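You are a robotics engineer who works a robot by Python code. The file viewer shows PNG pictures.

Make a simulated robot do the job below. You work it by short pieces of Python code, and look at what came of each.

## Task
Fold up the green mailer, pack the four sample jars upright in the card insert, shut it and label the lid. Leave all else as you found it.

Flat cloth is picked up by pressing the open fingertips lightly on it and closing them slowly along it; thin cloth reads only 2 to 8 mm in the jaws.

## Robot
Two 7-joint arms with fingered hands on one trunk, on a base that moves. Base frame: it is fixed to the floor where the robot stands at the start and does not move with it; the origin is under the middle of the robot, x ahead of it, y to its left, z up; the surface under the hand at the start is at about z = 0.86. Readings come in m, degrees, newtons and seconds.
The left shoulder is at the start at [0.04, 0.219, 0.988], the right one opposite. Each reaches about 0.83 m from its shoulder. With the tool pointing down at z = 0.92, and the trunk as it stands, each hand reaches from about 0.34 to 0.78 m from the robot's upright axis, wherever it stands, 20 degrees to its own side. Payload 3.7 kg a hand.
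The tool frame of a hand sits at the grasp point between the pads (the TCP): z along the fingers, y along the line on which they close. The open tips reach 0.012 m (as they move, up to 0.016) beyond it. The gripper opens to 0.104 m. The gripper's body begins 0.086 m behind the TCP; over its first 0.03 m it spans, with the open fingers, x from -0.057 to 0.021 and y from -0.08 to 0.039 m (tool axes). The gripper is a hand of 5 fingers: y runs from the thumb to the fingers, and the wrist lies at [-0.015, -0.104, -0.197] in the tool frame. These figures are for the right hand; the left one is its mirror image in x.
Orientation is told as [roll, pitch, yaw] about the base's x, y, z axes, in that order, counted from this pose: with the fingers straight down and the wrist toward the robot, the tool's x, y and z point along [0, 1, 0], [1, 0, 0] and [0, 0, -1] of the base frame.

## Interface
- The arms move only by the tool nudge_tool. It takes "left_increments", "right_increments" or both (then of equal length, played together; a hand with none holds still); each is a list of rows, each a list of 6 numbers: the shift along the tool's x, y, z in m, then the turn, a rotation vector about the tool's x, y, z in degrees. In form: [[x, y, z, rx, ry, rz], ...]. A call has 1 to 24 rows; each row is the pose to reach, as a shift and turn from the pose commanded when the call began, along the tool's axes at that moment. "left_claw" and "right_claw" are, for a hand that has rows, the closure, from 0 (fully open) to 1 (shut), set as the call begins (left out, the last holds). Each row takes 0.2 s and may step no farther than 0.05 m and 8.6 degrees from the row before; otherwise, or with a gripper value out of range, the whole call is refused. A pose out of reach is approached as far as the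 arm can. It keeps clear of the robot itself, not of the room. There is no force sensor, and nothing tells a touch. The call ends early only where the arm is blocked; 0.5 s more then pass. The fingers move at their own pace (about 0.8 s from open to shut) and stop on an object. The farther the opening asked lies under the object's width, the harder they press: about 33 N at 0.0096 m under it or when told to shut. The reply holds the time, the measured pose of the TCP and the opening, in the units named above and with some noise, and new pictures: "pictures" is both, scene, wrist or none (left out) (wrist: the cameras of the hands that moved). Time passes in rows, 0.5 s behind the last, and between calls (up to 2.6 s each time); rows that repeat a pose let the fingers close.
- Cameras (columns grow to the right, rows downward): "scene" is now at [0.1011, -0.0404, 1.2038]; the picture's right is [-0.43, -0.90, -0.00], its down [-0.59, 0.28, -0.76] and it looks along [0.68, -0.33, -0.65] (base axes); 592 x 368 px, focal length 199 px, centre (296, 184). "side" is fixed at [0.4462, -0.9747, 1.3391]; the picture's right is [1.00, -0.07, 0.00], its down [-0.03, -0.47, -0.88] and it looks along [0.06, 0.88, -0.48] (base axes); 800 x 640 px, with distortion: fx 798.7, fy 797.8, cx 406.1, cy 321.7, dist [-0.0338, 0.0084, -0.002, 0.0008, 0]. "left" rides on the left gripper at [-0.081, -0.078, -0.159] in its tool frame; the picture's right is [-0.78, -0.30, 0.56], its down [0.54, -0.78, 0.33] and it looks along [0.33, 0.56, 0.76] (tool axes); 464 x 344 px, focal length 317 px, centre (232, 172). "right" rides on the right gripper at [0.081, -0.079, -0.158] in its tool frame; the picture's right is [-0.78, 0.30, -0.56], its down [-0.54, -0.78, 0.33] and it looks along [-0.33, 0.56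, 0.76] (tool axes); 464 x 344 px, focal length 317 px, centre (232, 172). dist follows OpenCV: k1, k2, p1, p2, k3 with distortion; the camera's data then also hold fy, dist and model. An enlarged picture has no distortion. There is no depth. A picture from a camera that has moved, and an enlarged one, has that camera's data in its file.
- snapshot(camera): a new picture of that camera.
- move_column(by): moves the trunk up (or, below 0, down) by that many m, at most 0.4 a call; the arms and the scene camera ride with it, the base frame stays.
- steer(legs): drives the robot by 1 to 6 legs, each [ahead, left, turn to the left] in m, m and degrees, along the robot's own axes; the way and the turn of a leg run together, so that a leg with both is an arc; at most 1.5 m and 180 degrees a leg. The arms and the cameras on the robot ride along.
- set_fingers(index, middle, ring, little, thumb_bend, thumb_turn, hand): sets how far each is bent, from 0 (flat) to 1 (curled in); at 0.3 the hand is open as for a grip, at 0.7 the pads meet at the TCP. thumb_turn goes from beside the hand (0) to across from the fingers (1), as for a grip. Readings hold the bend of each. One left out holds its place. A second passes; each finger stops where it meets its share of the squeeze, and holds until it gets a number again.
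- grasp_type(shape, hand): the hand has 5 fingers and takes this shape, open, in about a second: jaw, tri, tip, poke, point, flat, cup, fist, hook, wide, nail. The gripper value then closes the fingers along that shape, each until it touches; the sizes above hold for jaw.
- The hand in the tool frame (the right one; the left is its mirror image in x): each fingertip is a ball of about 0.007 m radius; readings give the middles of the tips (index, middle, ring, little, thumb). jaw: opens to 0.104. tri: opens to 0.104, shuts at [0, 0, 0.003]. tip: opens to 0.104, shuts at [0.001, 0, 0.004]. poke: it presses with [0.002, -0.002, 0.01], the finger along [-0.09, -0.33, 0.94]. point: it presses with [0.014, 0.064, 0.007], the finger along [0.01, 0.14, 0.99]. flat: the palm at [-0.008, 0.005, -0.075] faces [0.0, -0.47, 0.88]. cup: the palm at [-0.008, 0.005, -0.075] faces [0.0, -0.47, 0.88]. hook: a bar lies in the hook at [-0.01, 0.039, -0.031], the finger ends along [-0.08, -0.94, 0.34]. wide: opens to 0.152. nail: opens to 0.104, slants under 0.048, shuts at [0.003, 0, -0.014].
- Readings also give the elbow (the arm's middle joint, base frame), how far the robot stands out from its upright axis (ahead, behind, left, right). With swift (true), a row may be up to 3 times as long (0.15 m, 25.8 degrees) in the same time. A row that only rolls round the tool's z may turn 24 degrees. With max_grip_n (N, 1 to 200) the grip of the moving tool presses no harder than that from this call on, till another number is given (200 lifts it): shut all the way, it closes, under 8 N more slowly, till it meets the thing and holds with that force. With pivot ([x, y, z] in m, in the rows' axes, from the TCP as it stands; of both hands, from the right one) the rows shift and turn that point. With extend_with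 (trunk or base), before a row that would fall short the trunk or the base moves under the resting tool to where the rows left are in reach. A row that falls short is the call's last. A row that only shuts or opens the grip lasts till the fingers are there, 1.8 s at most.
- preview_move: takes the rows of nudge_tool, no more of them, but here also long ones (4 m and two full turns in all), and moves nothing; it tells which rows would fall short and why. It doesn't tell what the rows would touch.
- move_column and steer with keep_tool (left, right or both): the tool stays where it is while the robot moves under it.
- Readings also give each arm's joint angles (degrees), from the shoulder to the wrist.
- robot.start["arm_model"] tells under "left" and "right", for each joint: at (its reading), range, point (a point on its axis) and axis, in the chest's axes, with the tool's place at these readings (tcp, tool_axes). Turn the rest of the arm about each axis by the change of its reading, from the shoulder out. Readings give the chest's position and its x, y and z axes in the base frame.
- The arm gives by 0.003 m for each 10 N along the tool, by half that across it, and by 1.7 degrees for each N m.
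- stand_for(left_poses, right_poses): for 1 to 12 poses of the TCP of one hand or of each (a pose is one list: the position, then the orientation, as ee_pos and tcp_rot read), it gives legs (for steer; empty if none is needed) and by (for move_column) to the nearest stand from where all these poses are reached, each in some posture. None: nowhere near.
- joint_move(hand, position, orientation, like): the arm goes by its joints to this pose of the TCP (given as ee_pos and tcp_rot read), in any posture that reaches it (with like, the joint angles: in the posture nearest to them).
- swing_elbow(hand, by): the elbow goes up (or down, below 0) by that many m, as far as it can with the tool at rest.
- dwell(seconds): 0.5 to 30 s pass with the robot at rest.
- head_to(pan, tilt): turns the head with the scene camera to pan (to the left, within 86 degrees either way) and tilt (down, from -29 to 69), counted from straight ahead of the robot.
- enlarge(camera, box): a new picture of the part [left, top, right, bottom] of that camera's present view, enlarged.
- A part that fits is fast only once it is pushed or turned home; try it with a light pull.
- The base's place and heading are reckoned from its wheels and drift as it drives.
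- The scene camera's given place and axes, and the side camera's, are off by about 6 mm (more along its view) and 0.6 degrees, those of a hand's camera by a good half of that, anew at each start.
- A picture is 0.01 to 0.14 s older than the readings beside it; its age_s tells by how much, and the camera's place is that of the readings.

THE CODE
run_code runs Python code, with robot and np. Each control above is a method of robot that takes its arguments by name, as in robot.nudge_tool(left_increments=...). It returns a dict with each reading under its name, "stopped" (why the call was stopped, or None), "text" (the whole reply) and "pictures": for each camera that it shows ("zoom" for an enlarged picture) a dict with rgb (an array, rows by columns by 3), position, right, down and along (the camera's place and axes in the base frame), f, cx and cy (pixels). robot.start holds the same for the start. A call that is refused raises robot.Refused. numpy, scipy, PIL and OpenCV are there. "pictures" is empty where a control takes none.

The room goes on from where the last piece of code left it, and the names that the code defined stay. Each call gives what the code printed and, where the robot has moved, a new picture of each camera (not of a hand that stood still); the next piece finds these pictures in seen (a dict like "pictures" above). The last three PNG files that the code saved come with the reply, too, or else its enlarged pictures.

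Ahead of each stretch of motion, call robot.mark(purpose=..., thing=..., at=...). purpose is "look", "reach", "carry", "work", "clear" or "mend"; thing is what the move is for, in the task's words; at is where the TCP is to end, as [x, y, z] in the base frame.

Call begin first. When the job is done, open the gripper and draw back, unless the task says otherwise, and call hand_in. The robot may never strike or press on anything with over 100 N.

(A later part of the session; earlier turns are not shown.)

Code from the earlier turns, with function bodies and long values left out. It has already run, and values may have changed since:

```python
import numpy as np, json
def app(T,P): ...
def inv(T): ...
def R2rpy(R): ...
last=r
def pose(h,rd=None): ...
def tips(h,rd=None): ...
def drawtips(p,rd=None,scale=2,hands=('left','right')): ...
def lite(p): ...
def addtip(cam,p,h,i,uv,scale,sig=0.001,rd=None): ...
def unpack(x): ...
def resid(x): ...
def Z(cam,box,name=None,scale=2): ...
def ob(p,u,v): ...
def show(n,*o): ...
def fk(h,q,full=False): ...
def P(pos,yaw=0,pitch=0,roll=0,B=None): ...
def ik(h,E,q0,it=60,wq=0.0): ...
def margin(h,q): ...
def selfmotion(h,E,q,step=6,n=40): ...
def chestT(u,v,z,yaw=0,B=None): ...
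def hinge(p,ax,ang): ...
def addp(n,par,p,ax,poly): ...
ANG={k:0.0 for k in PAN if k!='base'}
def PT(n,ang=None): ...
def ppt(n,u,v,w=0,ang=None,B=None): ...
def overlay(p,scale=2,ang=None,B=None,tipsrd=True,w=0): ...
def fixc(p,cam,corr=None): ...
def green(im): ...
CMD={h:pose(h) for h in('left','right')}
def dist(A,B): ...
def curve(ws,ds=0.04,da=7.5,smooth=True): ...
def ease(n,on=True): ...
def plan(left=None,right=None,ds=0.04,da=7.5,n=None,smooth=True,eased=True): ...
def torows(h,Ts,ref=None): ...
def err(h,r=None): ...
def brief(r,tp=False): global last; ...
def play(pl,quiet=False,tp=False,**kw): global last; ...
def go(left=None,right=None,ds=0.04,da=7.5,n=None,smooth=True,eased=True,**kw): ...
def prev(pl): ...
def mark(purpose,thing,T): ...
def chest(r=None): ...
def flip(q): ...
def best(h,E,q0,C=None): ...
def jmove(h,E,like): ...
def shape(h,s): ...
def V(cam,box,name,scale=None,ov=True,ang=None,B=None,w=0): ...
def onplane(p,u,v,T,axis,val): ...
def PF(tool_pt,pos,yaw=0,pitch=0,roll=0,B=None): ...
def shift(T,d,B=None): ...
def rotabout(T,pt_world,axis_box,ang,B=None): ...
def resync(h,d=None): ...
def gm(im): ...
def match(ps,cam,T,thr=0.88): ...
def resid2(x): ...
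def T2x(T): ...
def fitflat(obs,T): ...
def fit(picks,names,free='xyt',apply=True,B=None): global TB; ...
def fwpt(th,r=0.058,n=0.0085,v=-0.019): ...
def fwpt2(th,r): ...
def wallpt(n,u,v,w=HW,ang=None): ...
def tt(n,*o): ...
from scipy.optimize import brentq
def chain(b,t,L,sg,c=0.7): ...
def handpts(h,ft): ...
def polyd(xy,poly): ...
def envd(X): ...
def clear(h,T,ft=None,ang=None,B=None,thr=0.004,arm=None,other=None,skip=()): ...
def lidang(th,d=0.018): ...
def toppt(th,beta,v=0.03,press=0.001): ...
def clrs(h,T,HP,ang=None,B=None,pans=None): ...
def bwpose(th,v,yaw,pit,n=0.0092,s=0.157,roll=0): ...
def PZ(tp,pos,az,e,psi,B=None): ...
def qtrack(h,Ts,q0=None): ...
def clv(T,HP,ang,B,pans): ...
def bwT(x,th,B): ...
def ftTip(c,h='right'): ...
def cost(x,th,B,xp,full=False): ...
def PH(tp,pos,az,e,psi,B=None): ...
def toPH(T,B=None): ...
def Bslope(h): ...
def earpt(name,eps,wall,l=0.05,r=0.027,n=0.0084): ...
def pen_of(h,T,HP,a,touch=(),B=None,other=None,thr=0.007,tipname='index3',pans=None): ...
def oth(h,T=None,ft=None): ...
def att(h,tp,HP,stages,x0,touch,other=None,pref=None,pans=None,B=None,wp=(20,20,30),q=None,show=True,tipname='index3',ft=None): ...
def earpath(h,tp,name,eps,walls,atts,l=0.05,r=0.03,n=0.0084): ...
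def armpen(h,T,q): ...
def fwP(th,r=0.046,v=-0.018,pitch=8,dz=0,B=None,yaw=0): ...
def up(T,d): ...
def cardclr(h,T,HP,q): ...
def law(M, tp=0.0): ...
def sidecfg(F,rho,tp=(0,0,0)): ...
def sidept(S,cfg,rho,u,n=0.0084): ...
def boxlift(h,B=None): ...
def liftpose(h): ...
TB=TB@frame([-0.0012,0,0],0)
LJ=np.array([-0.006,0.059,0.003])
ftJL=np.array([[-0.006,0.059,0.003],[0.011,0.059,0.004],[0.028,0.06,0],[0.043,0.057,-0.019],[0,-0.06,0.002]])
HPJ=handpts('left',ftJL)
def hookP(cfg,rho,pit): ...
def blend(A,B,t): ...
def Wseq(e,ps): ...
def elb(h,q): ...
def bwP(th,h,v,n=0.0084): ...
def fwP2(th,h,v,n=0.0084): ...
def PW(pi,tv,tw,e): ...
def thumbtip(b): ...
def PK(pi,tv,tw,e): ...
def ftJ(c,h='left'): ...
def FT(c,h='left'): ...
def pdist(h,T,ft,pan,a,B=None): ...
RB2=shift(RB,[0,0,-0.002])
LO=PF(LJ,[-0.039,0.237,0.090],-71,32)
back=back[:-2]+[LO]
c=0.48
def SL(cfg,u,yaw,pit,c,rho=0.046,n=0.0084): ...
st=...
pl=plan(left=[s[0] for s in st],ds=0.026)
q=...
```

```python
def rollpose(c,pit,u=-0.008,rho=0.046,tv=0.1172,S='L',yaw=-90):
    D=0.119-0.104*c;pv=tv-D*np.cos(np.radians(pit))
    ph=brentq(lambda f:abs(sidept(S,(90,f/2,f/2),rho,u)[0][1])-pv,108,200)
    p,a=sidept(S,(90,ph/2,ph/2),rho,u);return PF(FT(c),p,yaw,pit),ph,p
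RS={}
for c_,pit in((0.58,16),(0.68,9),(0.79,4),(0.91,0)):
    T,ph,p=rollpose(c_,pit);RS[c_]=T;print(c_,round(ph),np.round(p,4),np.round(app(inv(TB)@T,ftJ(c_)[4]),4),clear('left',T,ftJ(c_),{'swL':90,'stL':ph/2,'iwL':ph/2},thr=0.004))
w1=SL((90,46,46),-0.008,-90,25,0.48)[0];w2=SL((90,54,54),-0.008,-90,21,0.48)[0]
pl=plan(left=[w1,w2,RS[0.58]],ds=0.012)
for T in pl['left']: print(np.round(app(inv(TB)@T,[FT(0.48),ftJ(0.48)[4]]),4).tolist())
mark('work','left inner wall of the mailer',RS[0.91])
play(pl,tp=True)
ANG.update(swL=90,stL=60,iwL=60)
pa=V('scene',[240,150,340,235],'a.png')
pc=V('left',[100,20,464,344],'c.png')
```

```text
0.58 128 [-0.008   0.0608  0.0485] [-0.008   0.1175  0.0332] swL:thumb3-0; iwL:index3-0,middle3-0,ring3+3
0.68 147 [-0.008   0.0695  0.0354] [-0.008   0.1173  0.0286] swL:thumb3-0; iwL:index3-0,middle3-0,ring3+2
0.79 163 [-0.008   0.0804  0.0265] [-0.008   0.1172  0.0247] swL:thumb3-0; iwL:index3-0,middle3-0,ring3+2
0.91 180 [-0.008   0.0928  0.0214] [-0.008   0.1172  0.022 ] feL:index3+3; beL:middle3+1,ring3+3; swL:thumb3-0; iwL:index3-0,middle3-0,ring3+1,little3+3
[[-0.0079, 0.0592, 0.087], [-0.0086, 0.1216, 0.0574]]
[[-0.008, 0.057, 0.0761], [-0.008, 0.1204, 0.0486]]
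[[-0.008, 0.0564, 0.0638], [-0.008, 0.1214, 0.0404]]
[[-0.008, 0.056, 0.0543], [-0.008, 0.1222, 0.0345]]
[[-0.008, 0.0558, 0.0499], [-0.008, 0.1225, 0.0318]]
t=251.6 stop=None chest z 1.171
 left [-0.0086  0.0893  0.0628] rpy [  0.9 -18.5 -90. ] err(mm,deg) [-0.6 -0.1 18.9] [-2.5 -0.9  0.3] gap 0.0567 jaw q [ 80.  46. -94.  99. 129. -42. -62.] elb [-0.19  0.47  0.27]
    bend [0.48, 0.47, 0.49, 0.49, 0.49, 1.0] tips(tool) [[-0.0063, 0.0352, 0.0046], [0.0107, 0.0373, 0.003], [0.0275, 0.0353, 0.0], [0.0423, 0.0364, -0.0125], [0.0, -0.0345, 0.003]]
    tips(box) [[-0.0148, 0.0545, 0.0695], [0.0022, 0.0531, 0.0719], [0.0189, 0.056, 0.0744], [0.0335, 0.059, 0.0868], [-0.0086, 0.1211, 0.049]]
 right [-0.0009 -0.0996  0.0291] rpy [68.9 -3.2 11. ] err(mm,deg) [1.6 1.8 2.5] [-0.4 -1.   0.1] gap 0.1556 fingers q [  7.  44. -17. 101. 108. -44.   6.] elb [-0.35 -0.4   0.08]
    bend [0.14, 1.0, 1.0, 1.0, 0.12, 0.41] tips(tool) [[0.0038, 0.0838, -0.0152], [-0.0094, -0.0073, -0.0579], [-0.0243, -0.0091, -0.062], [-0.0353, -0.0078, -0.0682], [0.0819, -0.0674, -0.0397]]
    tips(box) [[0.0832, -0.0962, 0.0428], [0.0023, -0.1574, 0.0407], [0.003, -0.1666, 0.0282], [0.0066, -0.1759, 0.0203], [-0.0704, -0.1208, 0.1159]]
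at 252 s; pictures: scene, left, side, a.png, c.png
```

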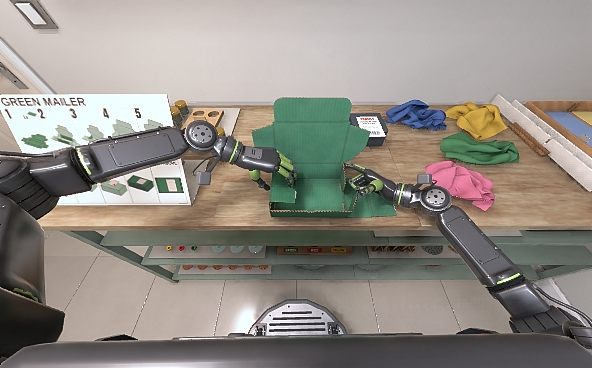

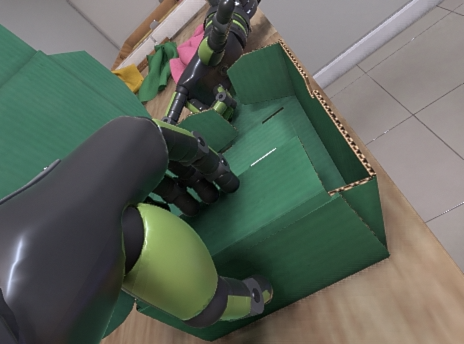

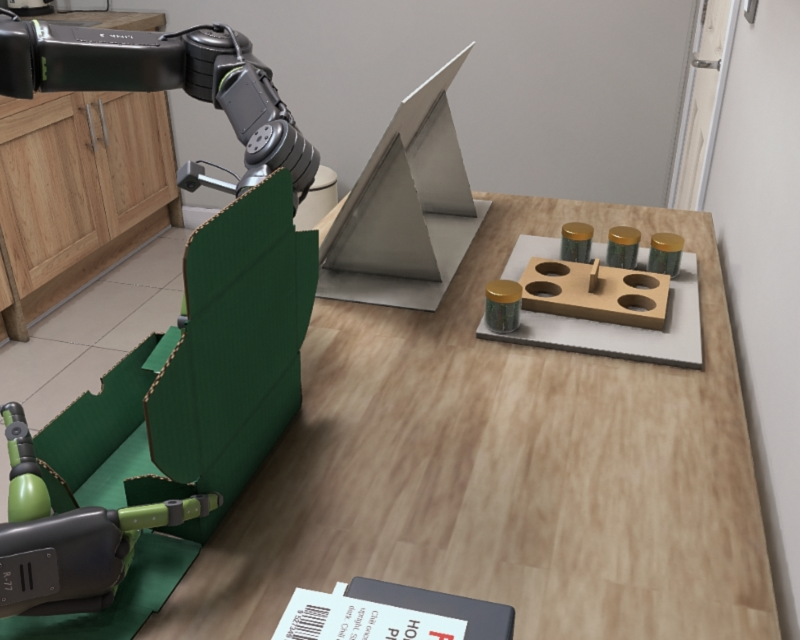

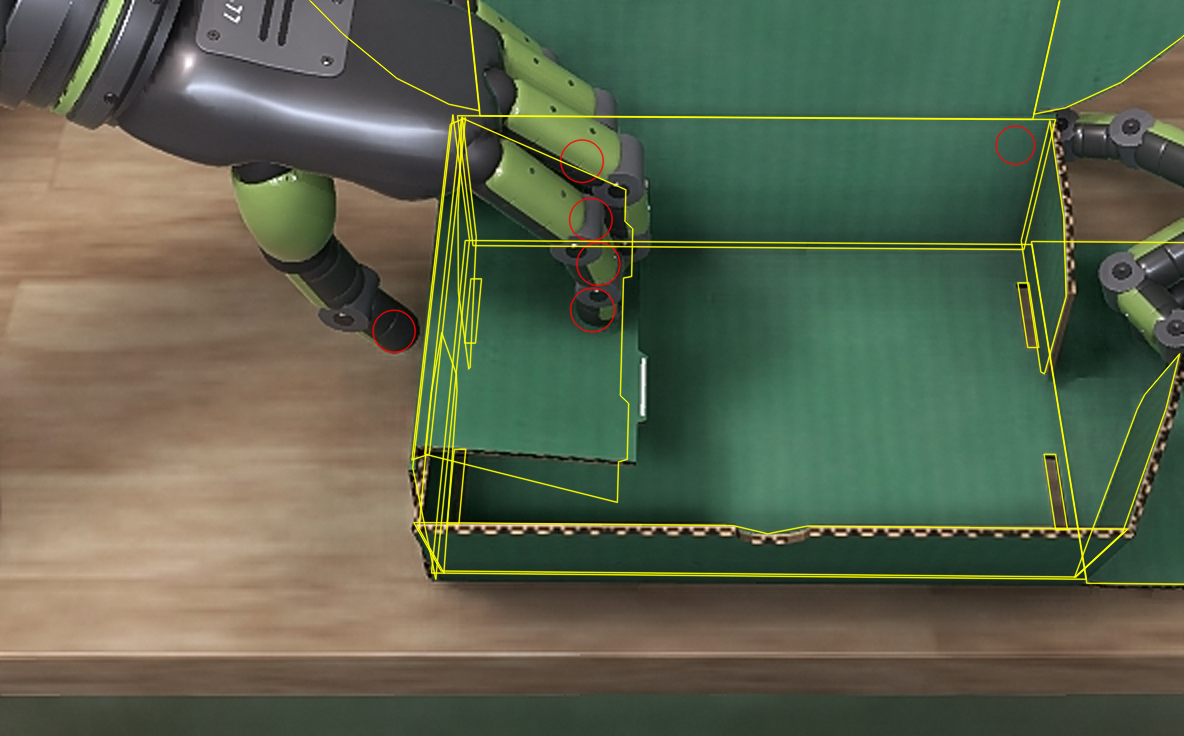

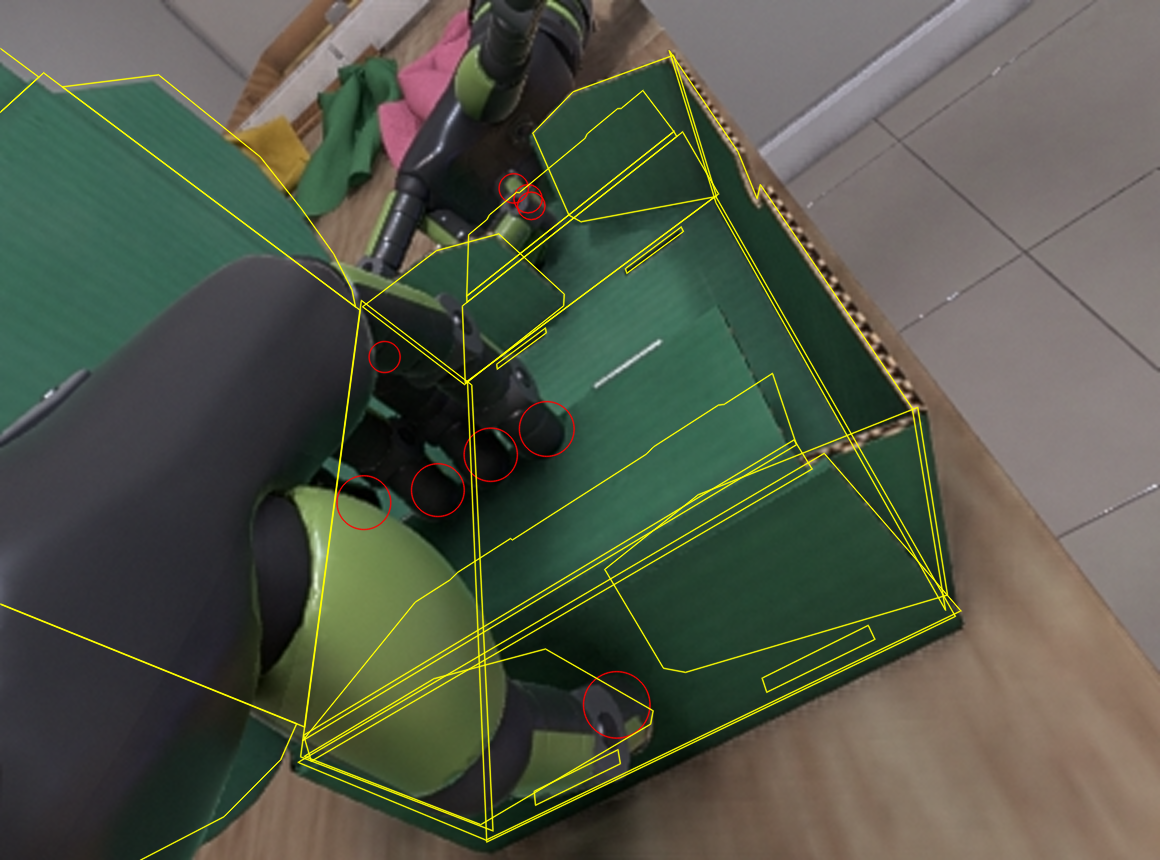

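```python
ANG.update(swL=90,stL=45,iwL=57)
pa=V('scene',[265,185,305,228],'a.png',ov=False)
pb=V('side',[120,300,220,400],'b.png',ov=False)
pc=V('left',[290,120,410,230],'c.png',ov=False)
```

```text
at 252 s; pictures: a.png, b.png, c.png
```

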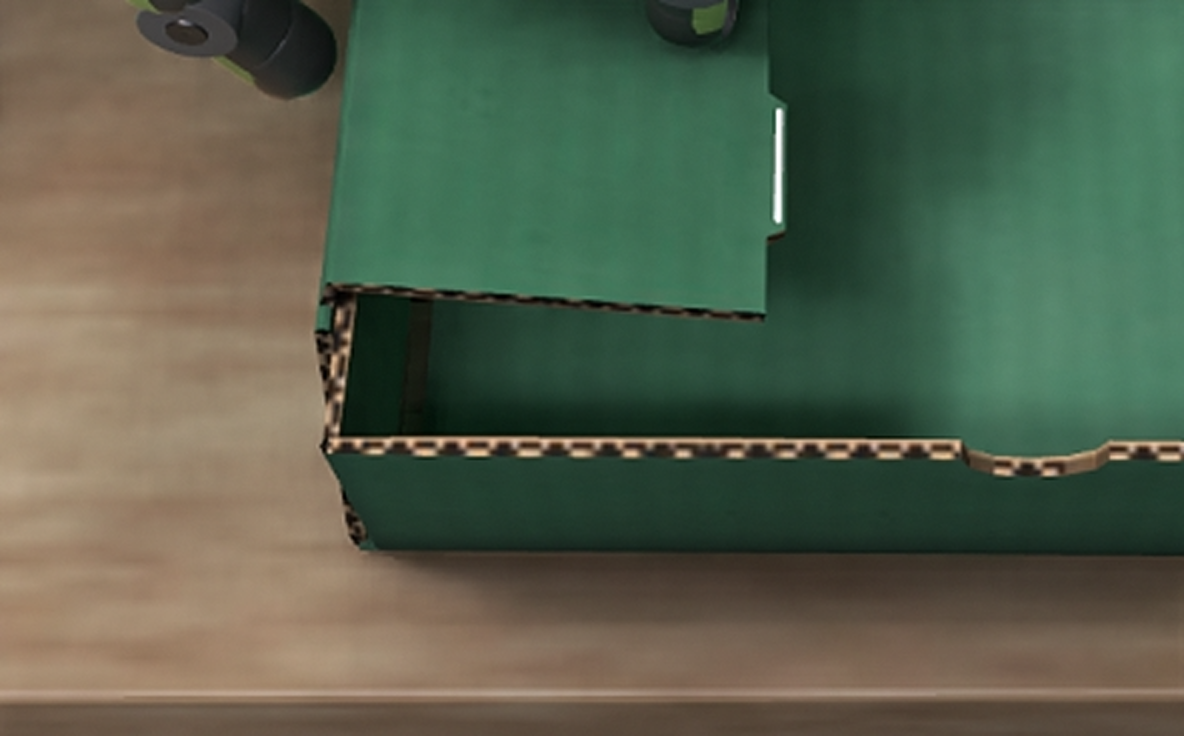

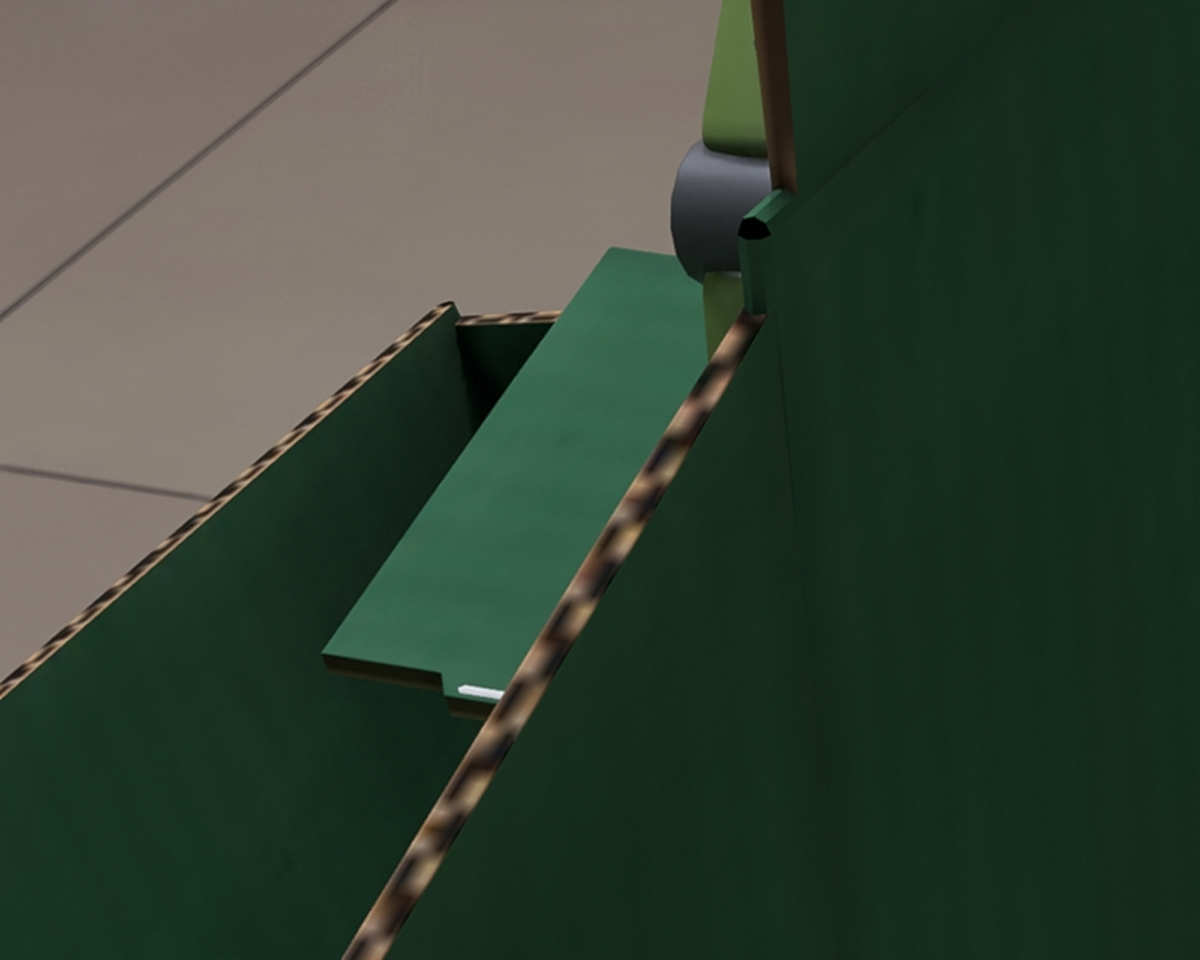

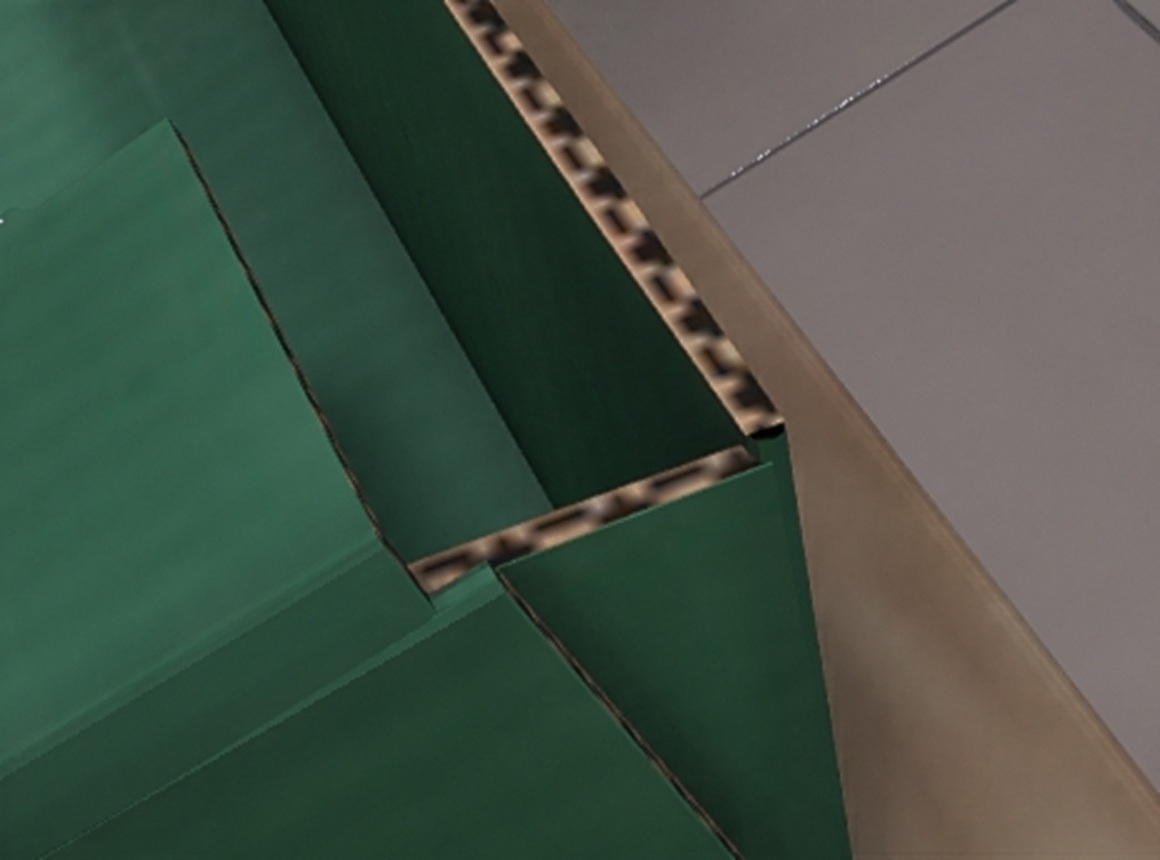

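```python
def MT(c): return ftJ(c)[1]
def TH_(c): return ftJ(c)[4]
def phi_touch(T,ft,sw=90):
    f=lambda ph:pdist('left',T,ft,'iwL',{'swL':sw,'stL':ph/2,'iwL':ph/2})[0]
    for ph in np.arange(170,30,-1.0):
        if f(ph)<0: break
    d,n,L=pdist('left',T,ft,'iwL',{'swL':sw,'stL':ph/2,'iwL':ph/2});return ph,str(n),round(L[1]-0.1833,3),round(L[0],3)
a80={'swL':90,'stL':40,'iwL':40}
A=[(PF(MT(0.48),[0.002,0.060,0.087],-88,24),0.48),(PF(MT(0.48),[-0.010,0.067,0.0865],-70,25),0.48)]
Bq=[(A[1][0],0.28),(PF(MT(0.28),[-0.024,0.062,0.089],-50,25),0.28),(PF(MT(0.28),[-0.027,0.064,0.089],-36,25),0.28),(PF(TH_(0.28),[-0.103,0.091,0.049],-26,26),0.28),(PF(TH_(0.28),[-0.0975,0.090,0.048],-26,27),0.28)]
Cq=[(Bq[-1][0],0.62),(PF(TH_(0.62),[-0.0820,0.085,0.054],-26,33),0.62)]
q=np.array(last['left_joint angles'])
for T,c_ in A+Bq+Cq:
    q,e=ik('left',inv(chest())@T,q)
    print(c_,np.round(app(inv(TB)@T,[MT(c_),TH_(c_)]),4).tolist(),phi_touch(T,ftJ(c_)),np.round(q),round(e,3),clear('left',T,ftJ(c_),{**a80,'fw':73 if c_<0.6 else 87.5},thr=0.008,arm=q,skip=('iwL',)))
# right thumb arc
for t in ([0.0819,-0.0674,-0.0397],[0.074,-0.0702,-0.0315],[0.056,-0.0745,-0.019],[0.047,-0.0755,-0.015],[0.0342,-0.0765,-0.010],[0.002,-0.0741,-0.005]):
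    print(np.round(app(inv(TB)@pose('right'),t),4),np.round(app(inv(TB)@CMD['right'],t),4))
```

```text
0.48 [[0.002, 0.06, 0.087], [-0.0112, 0.1233, 0.0603]] (np.float64(81.0), 'middle3', np.float64(0.046), np.float64(0.002)) [ 77.  48. -90. 100. 134. -41. -66.] 0.0 swL:thumb3+6
0.48 [[-0.01, 0.067, 0.0865], [-0.042, 0.1227, 0.0587]] (np.float64(81.0), 'index3', np.float64(0.044), np.float64(-0.026)) [  91.   55. -111.  118.  112.  -12.  -34.] 0.0 swL:thumb3+5
0.28 [[-0.0068, 0.0581, 0.0909], [-0.0452, 0.1316, 0.0545]] (np.float64(78.0), 'index3', np.float64(0.054), np.float64(-0.023)) [  91.   55. -111.  118.  112.  -12.  -34.] 0.0 
0.28 [[-0.024, 0.062, 0.089], [-0.0853, 0.1179, 0.0526]] (np.float64(80.0), 'index3', np.float64(0.055), np.float64(-0.037)) [ 116.   39. -146.  135.  157.   35.  -57.] 0.0 fw:thumb3+5; feL:thumb3+3; swL:thumb3+7
0.28 [[-0.027, 0.064, 0.089], [-0.1, 0.1034, 0.0526]] (np.float64(80.0), 'index3', np.float64(0.056), np.float64(-0.037)) [ 113.   31. -147.  141.  164.   59.  -53.] 0.009 fw:thumb3+2; feL:thumb3+3
0.28 [[-0.0249, 0.0651, 0.0869], [-0.103, 0.091, 0.049]] (np.float64(82.0), 'index3', np.float64(0.055), np.float64(-0.033)) [ 108.   25. -147.  143.  164.   75.  -48.] 0.024 fw:thumb3+6
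0.28 [[-0.02, 0.0644, 0.0873], [-0.0975, 0.09, 0.048]] (np.float64(82.0), 'index3', np.float64(0.056), np.float64(-0.028)) [ 108.   25. -147.  142.  164.   75.  -48.] 0.022 fw:thumb2+7,thumb3+1
0.62 [[-0.0342, 0.0713, 0.0792], [-0.0832, 0.083, 0.0557]] (np.float64(91.0), 'middle3', np.float64(0.032), np.float64(-0.034)) [ 108.   25. -147.  142.  164.   75.  -48.] 0.022 fw:thumb3-0
0.62 [[-0.0354, 0.0745, 0.0825], [-0.082, 0.085, 0.054]] (np.float64(86.0), 'index3', np.float64(0.045), np.float64(-0.043)) [  81.   40. -119.  142.  164.   76.  -79.] 0.004 fw:thumb3-2
[-0.0704 -0.1208  0.1159] [-0.0706 -0.1231  0.1144]
[-0.0735 -0.1165  0.1054] [-0.0739 -0.1188  0.104 ]
[-0.0776 -0.112   0.0839] [-0.0783 -0.1141  0.0826]
[-0.0781 -0.1116  0.0741] [-0.079  -0.1136  0.0727]
[-0.0784 -0.1116  0.0603] [-0.0794 -0.1135  0.059 ]
[-0.0729 -0.1176  0.0286] [-0.0745 -0.1193  0.0272]
at 252 s; pictures: none, as the robot has not moved
```

```python
c=0.48
def TP_(pos,yaw,pit): return PF(TH_(c),pos,yaw,pit)
for yw in (-62,-55):
  ws=[PF(MT(c),[0.0,0.061,0.087],-87,25),TP_([-0.055,0.124,0.056],-74,27),TP_([-0.088,0.121,0.054],yw-2,29),TP_([-0.1005,0.108,0.054],yw,29),TP_([-0.0985,0.0975,0.054],yw,30),TP_([-0.0820,0.0965,0.0545],yw,30)]
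  pl=plan(left=ws,ds=0.02)
  q=np.array(last['left_joint angles']);print(yw)
  for T in pl['left']:
    q,e=ik('left',inv(chest())@T,q)
    print(np.round(app(inv(TB)@T,[MT(c),TH_(c)]),4).tolist(),phi_touch(T,ftJ(c)),np.round(q),round(e,3),clear('left',T,ftJ(c),{**a80,'fw':73},thr=0.006,arm=q,skip=('iwL',)))
  prev(pl)
```

```text
-62
[[0.0031, 0.057, 0.0629], [-0.0088, 0.1229, 0.0427]] (np.float64(110.0), 'middle3', np.float64(0.046), np.float64(0.003)) [ 80.  45. -94.  99. 129. -41. -62.] 0.0 swL:thumb3+5
[[0.0011, 0.06, 0.0846], [-0.0126, 0.1235, 0.0586]] (np.float64(84.0), 'middle3', np.float64(0.045), np.float64(0.001)) [ 78.  49. -91. 101. 133. -40. -65.] 0.0 
[[-0.0059, 0.0634, 0.0869], [-0.0252, 0.1243, 0.0583]] (np.float64(81.0), 'middle3', np.float64(0.042), np.float64(-0.006)) [ 77.  52. -92. 107. 131. -32. -61.] 0.0 
[[-0.0239, 0.0667, 0.0861], [-0.0503, 0.1243, 0.0563]] (np.float64(81.0), 'index3', np.float64(0.043), np.float64(-0.04)) [ 80.  57. -99. 117. 122. -20. -50.] 0.0 
[[-0.0403, 0.069, 0.0859], [-0.0728, 0.1226, 0.0548]] (np.float64(82.0), 'index3', np.float64(0.042), np.float64(-0.056)) [  98.   57. -123.  125.  107.   -1.  -30.] 0.0 swL:thumb3+5
[[-0.0555, 0.0694, 0.0862], [-0.0927, 0.1191, 0.054]] (np.float64(81.0), 'middle3', np.float64(0.036), np.float64(-0.055)) [ 114.   48. -147.  132.  123.   20.  -38.] 0.0 feL:thumb3+5
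[[-0.0613, 0.0518, 0.0868], [-0.0995, 0.1003, 0.054]] (np.float64(83.0), 'middle3', np.float64(0.053), np.float64(-0.061)) [ 113.   43. -147.  134.  132.   27.  -46.] 0.0 fw:thumb3+1; feL:thumb3+3
[[-0.0527, 0.0482, 0.0876], [-0.0909, 0.0965, 0.0543]] (np.float64(83.0), 'index3', np.float64(0.065), np.float64(-0.068)) [ 112.   43. -145.  132.  132.   26.  -44.] 0.0 fw:thumb2+1,thumb3-7; feL:thumb2+3,thumb3-4
[[-0.0438, 0.0482, 0.0877], [-0.082, 0.0965, 0.0545]] (np.float64(83.0), 'index3', np.float64(0.065), np.float64(-0.059)) [ 112.   43. -144.  130.  131.   24.  -43.] 0.0 fw:thumb2-1,thumb3-5; feL:thumb2-1,thumb3-7; swL:thumb3+5
9 rows; every row is in reach
left fingertips at the last pose, as now bent (base frame): [[0.241, -0.29, 0.951], [0.258, -0.288, 0.953], [0.273, -0.283, 0.955], [0.288, -0.277, 0.966], [0.238, -0.228, 0.917]]
-55
[[0.0031, 0.057, 0.0628], [-0.0088, 0.1229, 0.0426]] (np.float64(110.0), 'middle3', np.float64(0.046), np.float64(0.003)) [ 80.  45. -94.  99. 129. -41. -62.] 0.0 swL:thumb3+5
[[0.0011, 0.06, 0.0845], [-0.0126, 0.1235, 0.0585]] (np.float64(84.0), 'middle3', np.float64(0.045), np.float64(0.001)) [ 78.  49. -91. 101. 133. -40. -65.] 0.0 
[[-0.0064, 0.0632, 0.0869], [-0.0255, 0.1241, 0.0583]] (np.float64(81.0), 'middle3', np.float64(0.042), np.float64(-0.006)) [ 77.  52. -92. 107. 131. -32. -61.] 0.0 
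[[-0.0243, 0.0664, 0.0861], [-0.0505, 0.1241, 0.0563]] (np.float64(81.0), 'index3', np.float64(0.043), np.float64(-0.041)) [ 80.  57. -99. 116. 123. -20. -51.] 0.0 
[[-0.0335, 0.0698, 0.0859], [-0.0661, 0.1235, 0.0552]] (np.float64(81.0), 'index3', np.float64(0.042), np.float64(-0.049)) [  95.   57. -120.  124.  107.   -3.  -30.] 0.0 
[[-0.0399, 0.0734, 0.086], [-0.0785, 0.1224, 0.0544]] (np.float64(81.0), 'index3', np.float64(0.04), np.float64(-0.055)) [ 115.   47. -147.  130.  123.   20.  -37.] 0.0 
[[-0.0495, 0.0741, 0.0862], [-0.0925, 0.1189, 0.054]] (np.float64(81.0), 'index3', np.float64(0.041), np.float64(-0.064)) [ 113.   48. -146.  135.  141.   27.  -54.] 0.0 feL:thumb3+5
[[-0.0556, 0.0567, 0.0868], [-0.0995, 0.1001, 0.054]] (np.float64(82.0), 'middle3', np.float64(0.049), np.float64(-0.056)) [ 111.   43. -145.  137.  145.   35.  -56.] 0.0 fw:thumb3+1; feL:thumb3+3
[[-0.0471, 0.0532, 0.0876], [-0.0908, 0.0965, 0.0543]] (np.float64(83.0), 'index3', np.float64(0.062), np.float64(-0.061)) [ 111.   42. -144.  136.  145.   34.  -55.] 0.0 fw:thumb2+2,thumb3-7; feL:thumb2+3,thumb3-4
[[-0.0382, 0.0532, 0.0877], [-0.082, 0.0965, 0.0545]] (np.float64(82.0), 'index3', np.float64(0.062), np.float64(-0.052)) [ 111.   42. -144.  134.  145.   33.  -54.] 0.0 fw:thumb2-2,thumb3-6; feL:thumb2-1,thumb3-7; swL:thumb3+5
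10 rows; every row is in reach
left fingertips at the last pose, as now bent (base frame): [[0.248, -0.289, 0.951], [0.265, -0.286, 0.953], [0.28, -0.278, 0.955], [0.294, -0.27, 0.966], [0.238, -0.228, 0.917]]
at 252 s; pictures: scene, side
```

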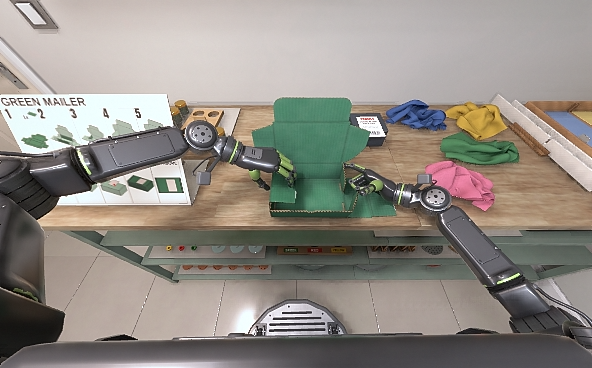

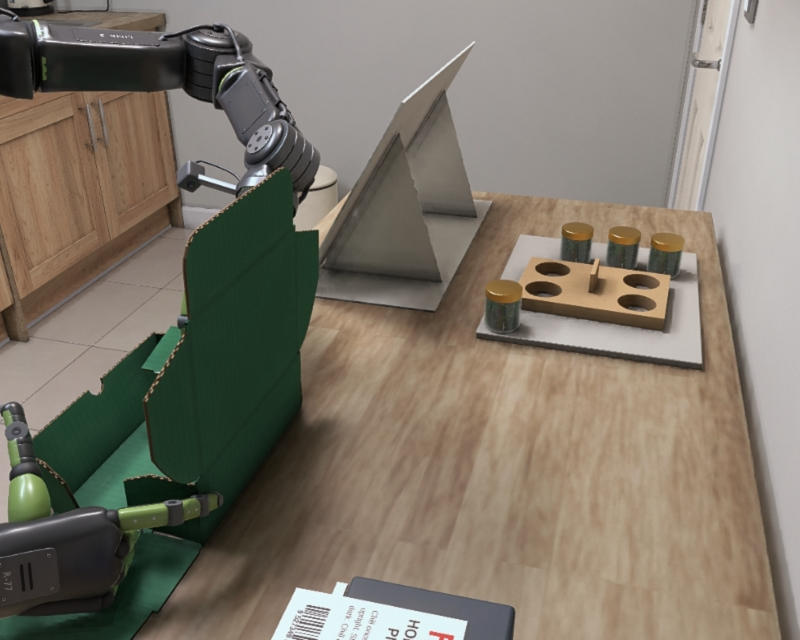

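```python
def mkws(yw,ro,pit=29):
    f=lambda pos,y,p,r:PF(TH_(c),pos,y,p,r)
    return [PF(MT(c),[0.0,0.061,0.087],-87,25),f([-0.055,0.124,0.056],(yw-87)/2,27,ro*0.5),f([-0.088,0.121,0.054],yw-2,pit,ro),f([-0.1005,0.108,0.054],yw,pit,ro),f([-0.0985,0.0975,0.054],yw,pit+1,ro),f([-0.0820,0.0965,0.0545],yw,pit+1,ro)]
q0=np.array(last['left_joint angles'])
qs=sorted(selfmotion('left',inv(chest())@pose('left'),ik('left',inv(chest())@pose('left'),q0)[0],6,14),key=lambda q:elb('left',q)[2])
for q in qs[::3]: print(np.round(elb('left',q),2),np.round(q))
ql=min(qs,key=lambda q:abs(elb('left',q)[2]-0.19))
for yw,ro,qq in ((-62,0,ql),(-62,12,q0),(-62,-12,q0),(-68,12,q0),(-68,-12,q0)):
    pl=plan(left=mkws(yw,ro),ds=0.02);out=qtrack('left',pl['left'],qq)
    T=pl['left'][-1]
    print(yw,ro,'J6',[int(o[0][5]) for o in out],'J5',[int(o[0][4]) for o in out],'J4',int(max(o[0][3] for o in out)),round(max(o[1] for o in out),3),np.round(app(inv(TB)@T,[-0.0+0.015,-0.104,-0.197]),3))
```

```text
[-0.22  0.42  0.12] [ 43.  33. -40.  99.  93. -73. -48.]
[-0.21  0.44  0.15] [ 50.  38. -51.  99. 100. -65. -49.]
[-0.2   0.46  0.18] [ 58.  42. -63.  99. 107. -57. -51.]
[-0.2   0.47  0.22] [ 66.  45. -75.  99. 115. -50. -54.]
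[-0.19  0.47  0.25] [ 75.  46. -86.  99. 123. -45. -59.]
[-0.18  0.47  0.28] [ 83.  45. -98.  99. 132. -40. -64.]
[-0.18  0.47  0.3 ] [  90.   44. -108.   99.  142.  -36.  -71.]
[-0.17  0.46  0.33] [  97.   42. -117.   99.  153.  -33.  -79.]
-62 0 J6 [-56, -54, -47, -37, -28, -26, -30, -29, -29] J5 [107, 111, 108, 100, 84, 62, 51, 52, 54] J4 133 0.0 [-0.144  0.244  0.193]
-62 12 J6 [-41, -39, -31, -18, 9, 24, 35, 42, 41, 40] J5 [128, 132, 129, 119, 108, 134, 146, 150, 150, 150] J4 140 0.0 [-0.18   0.224  0.192]
-62 -12 J6 [-41, -39, -35, -27, -19, -12, -2, -3, -6] J5 [128, 132, 133, 130, 128, 123, 118, 118, 119] J4 125 0.0 [-0.106  0.26   0.186]
-68 12 J6 [-41, -39, -30, -15, 15, 27, 35, 34, 33] J5 [128, 132, 129, 116, 115, 135, 140, 140, 140] J4 138 0.0 [-0.166  0.234  0.192]
-68 -12 J6 [-41, -39, -36, -30, -26, -21, -14, -15, -16] J5 [128, 132, 133, 132, 132, 131, 126, 127, 128] J4 122 0.0 [-0.088  0.262  0.186]
at 252 s; pictures: none, as the robot has not moved
```

```python
def mkws(yw,ro,pit=29):
    f=lambda pos,y,p,r:PF(TH_(c),pos,y,p,r)
    return [PF(MT(c),[0.0,0.061,0.087],-87,25,-2),f([-0.055,0.1245,0.0555],(yw-87)/2,27,ro*0.6),f([-0.089,0.1215,0.055],yw-2,pit,ro),f([-0.1025,0.109,0.055],yw,pit,ro),f([-0.1005,0.0985,0.055],yw,pit+1,ro),f([-0.0830,0.0975,0.0555],yw,pit+1,ro)]
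ws=mkws(-65,-14,31)
pl=plan(left=ws,ds=0.018,smooth=True)
q=q0.copy()
for i,T in enumerate(pl['left']):
    q,e=ik('left',inv(chest())@T,q)
    print(np.round(app(inv(TB)@T,[MT(c),TH_(c)]),4).tolist(),phi_touch(T,ftJ(c)),np.round(q),round(e,3),clear('left',T,ftJ(c),{**a80,'fw':73 if i<len(pl['left'])-1 else 87.5},thr=0.006,arm=q,skip=('iwL',)),cardclr('left',T,handpts('left',ftJ(c)),q))
prev(pl);
```

```text
[[0.003, 0.0569, 0.0616], [-0.0087, 0.1229, 0.0417]] (np.float64(111.0), 'middle3', np.float64(0.046), np.float64(0.003)) [ 80.  45. -94.  98. 129. -42. -62.] 0.0 swL:thumb3+5 60
[[0.0015, 0.0596, 0.0826], [-0.0119, 0.1236, 0.0577]] (np.float64(87.0), 'middle3', np.float64(0.044), np.float64(0.002)) [ 78.  47. -91.  99. 133. -42. -65.] 0.0  55
[[-0.003, 0.0623, 0.0867], [-0.0198, 0.1242, 0.0589]] (np.float64(81.0), 'middle3', np.float64(0.043), np.float64(-0.003)) [ 76.  50. -90. 101. 135. -40. -65.] 0.0  53
[[-0.019, 0.0648, 0.0848], [-0.0413, 0.1247, 0.0564]] (np.float64(83.0), 'middle3', np.float64(0.04), np.float64(-0.019)) [ 75.  53. -91. 107. 135. -34. -61.] 0.0  64
[[-0.0352, 0.0667, 0.0846], [-0.0625, 0.124, 0.0552]] (np.float64(83.0), 'middle3', np.float64(0.038), np.float64(-0.035)) [ 74.  57. -93. 112. 134. -29. -57.] 0.0  77
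[[-0.0503, 0.0684, 0.0866], [-0.0821, 0.1223, 0.0552]] (np.float64(80.0), 'middle3', np.float64(0.037), np.float64(-0.05)) [ 72.  60. -92. 117. 135. -24. -57.] 0.0  90
[[-0.0644, 0.064, 0.087], [-0.0989, 0.1158, 0.055]] (np.float64(81.0), 'middle3', np.float64(0.042), np.float64(-0.064)) [ 72.  61. -95. 122. 133. -18. -54.] 0.0 fw:thumb3+5; feL:thumb3+5 108
[[-0.0657, 0.048, 0.088], [-0.1007, 0.0988, 0.055]] (np.float64(82.0), 'middle3', np.float64(0.057), np.float64(-0.066)) [ 74.  59. -98. 123. 130. -13. -51.] 0.0 fw:thumb3+1; feL:thumb3+3 117
[[-0.0562, 0.0467, 0.0885], [-0.0912, 0.0974, 0.0554]] (np.float64(82.0), 'middle3', np.float64(0.059), np.float64(-0.056)) [ 73.  58. -97. 121. 131. -14. -51.] 0.0 fw:thumb2+2,thumb3-8; feL:thumb2+2,thumb3-7 111
[[-0.048, 0.0468, 0.0886], [-0.083, 0.0975, 0.0555]] (np.float64(82.0), 'middle3', np.float64(0.059), np.float64(-0.048)) [ 73.  57. -96. 119. 132. -15. -52.] 0.0 fw:thumb2+5,thumb3-1; feL:thumb2+5,thumb3+2; swL:thumb2+5,thumb3+3 105
10 rows; every row is in reach
left fingertips at the last pose, as now bent (base frame): [[0.237, -0.286, 0.956], [0.253, -0.288, 0.954], [0.27, -0.286, 0.952], [0.288, -0.282, 0.96], [0.238, -0.227, 0.918]]
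at 252 s; pictures: scene, side
```

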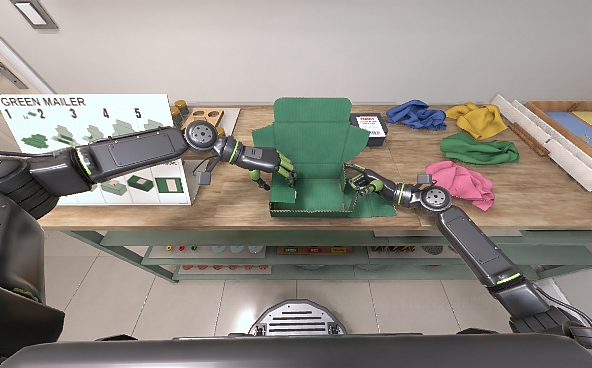

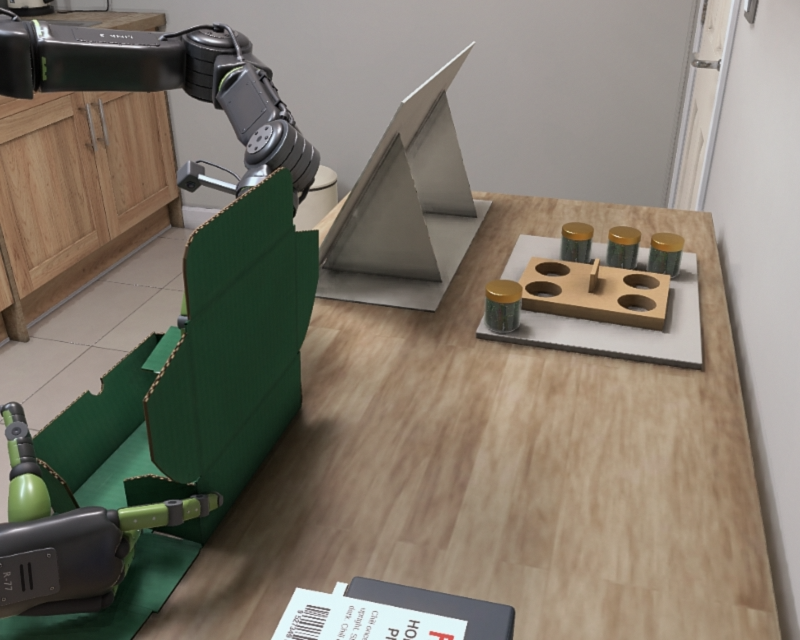

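```python
f=lambda pos,y,p,r:PF(TH_(c),pos,y,p,r)
ws=[PF(MT(c),[0.001,0.061,0.087],-88,25,-2),f([-0.055,0.1245,0.054],-77,29,-9),f([-0.089,0.122,0.052],-68,33,-16),f([-0.1015,0.111,0.051],-66,34,-16),f([-0.0995,0.1005,0.051],-66,34,-16),f([-0.0835,0.0995,0.0515],-66,34,-16)]
pl=plan(left=ws,ds=0.015,smooth=True)
q=q0.copy()
for i,T in enumerate(pl['left']):
    q,e=ik('left',inv(chest())@T,q)
    print(np.round(app(inv(TB)@T,[MT(c),TH_(c)]),4).tolist(),phi_touch(T,ftJ(c)),np.round(q)[3:6],round(e,3))
mark('mend','front wall of the mailer',ws[-1])
play(pl,tp=True)
ANG.update(swL=90,stL=40,iwL=42,fw=87)
pa=V('scene',[240,150,400,240],'a.png')
pb=V('side',[0,280,330,590],'b.png')
pc=V('left',[100,20,464,344],'c.png')
```

```text
[[0.003, 0.0567, 0.0603], [-0.0084, 0.1229, 0.0407]] (np.float64(113.0), 'middle3', np.float64(0.046), np.float64(0.003)) [ 98. 129. -42.] 0.0
[[0.0022, 0.0592, 0.0802], [-0.0101, 0.1237, 0.0561]] (np.float64(90.0), 'middle3', np.float64(0.044), np.float64(0.002)) [ 98. 133. -43.] 0.0
[[0.0004, 0.0616, 0.0871], [-0.0138, 0.1242, 0.0592]] (np.float64(81.0), 'middle3', np.float64(0.044), np.float64(0.0)) [ 99. 136. -42.] 0.0
[[-0.0107, 0.064, 0.086], [-0.0294, 0.1247, 0.0567]] (np.float64(82.0), 'middle3', np.float64(0.041), np.float64(-0.011)) [103. 137. -39.] 0.0
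[[-0.027, 0.066, 0.0847], [-0.0502, 0.1246, 0.0543]] (np.float64(83.0), 'middle3', np.float64(0.039), np.float64(-0.027)) [108. 137. -34.] 0.0
[[-0.0407, 0.0678, 0.0852], [-0.0679, 0.1238, 0.0532]] (np.float64(82.0), 'middle3', np.float64(0.037), np.float64(-0.041)) [112. 139. -30.] 0.0
[[-0.0539, 0.0695, 0.0857], [-0.085, 0.1225, 0.0522]] (np.float64(81.0), 'middle3', np.float64(0.036), np.float64(-0.054)) [115. 141. -27.] 0.0
[[-0.0665, 0.0642, 0.0858], [-0.0997, 0.1152, 0.0512]] (np.float64(82.0), 'middle3', np.float64(0.041), np.float64(-0.067)) [119. 141. -22.] 0.0
[[-0.066, 0.0501, 0.0859], [-0.0996, 0.1006, 0.051]] (np.float64(84.0), 'middle3', np.float64(0.055), np.float64(-0.066)) [120. 139. -18.] 0.0
[[-0.0571, 0.049, 0.0862], [-0.0907, 0.0995, 0.0513]] (np.float64(84.0), 'middle3', np.float64(0.056), np.float64(-0.057)) [118. 140. -19.] 0.0
[[-0.0499, 0.049, 0.0864], [-0.0835, 0.0995, 0.0515]] (np.float64(83.0), 'middle3', np.float64(0.056), np.float64(-0.05)) [116. 140. -20.] 0.0
t=254.3 stop=None chest z 1.173
 left [-0.0719  0.0749  0.0732] rpy [-16.  -34.  -66.2] err(mm,deg) [-0.3  0.4  0.1] [-0.   0.  -0.2] gap 0.0543 jaw q [ 66.  58. -89. 117. 140. -20. -62.] elb [-0.25  0.51  0.24]
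    bend [0.49, 0.49, 0.49, 0.49, 0.49, 0.99] tips(tool) [[-0.0055, 0.0344, 0.0039], [0.0118, 0.0348, 0.004], [0.0278, 0.0349, -0.0003], [0.0423, 0.0364, -0.0125], [-0.0006, -0.0357, 0.003]]
    tips(box) [[-0.0657, 0.0451, 0.0906], [-0.0492, 0.049, 0.0868], [-0.034, 0.0555, 0.0866], [-0.0194, 0.0653, 0.0938], [-0.0845, 0.1, 0.051]]
 right [-0.0003 -0.0997  0.0288] rpy [69.  -3.  10.8] err(mm,deg) [2.1 1.7 2.2] [-0.3 -0.7 -0.1] gap 0.1549 fingers q [  6.  43. -17. 101. 108. -44.   6.] elb [-0.35 -0.4   0.08]
    bend [0.14, 1.0, 1.0, 1.0, 0.12, 0.41] tips(tool) [[0.0048, 0.0838, -0.015], [-0.0094, -0.0073, -0.0579], [-0.0234, -0.0096, -0.0627], [-0.0343, -0.0079, -0.0696], [0.0819, -0.0674, -0.0397]]
    tips(box) [[0.0837, -0.0961, 0.043], [0.0027, -0.1576, 0.0404], [0.0028, -0.1672, 0.0289], [0.0069, -0.177, 0.0213], [-0.0696, -0.1208, 0.1158]]
at 254 s; pictures: scene, left, side, a.png, b.png, c.png
```

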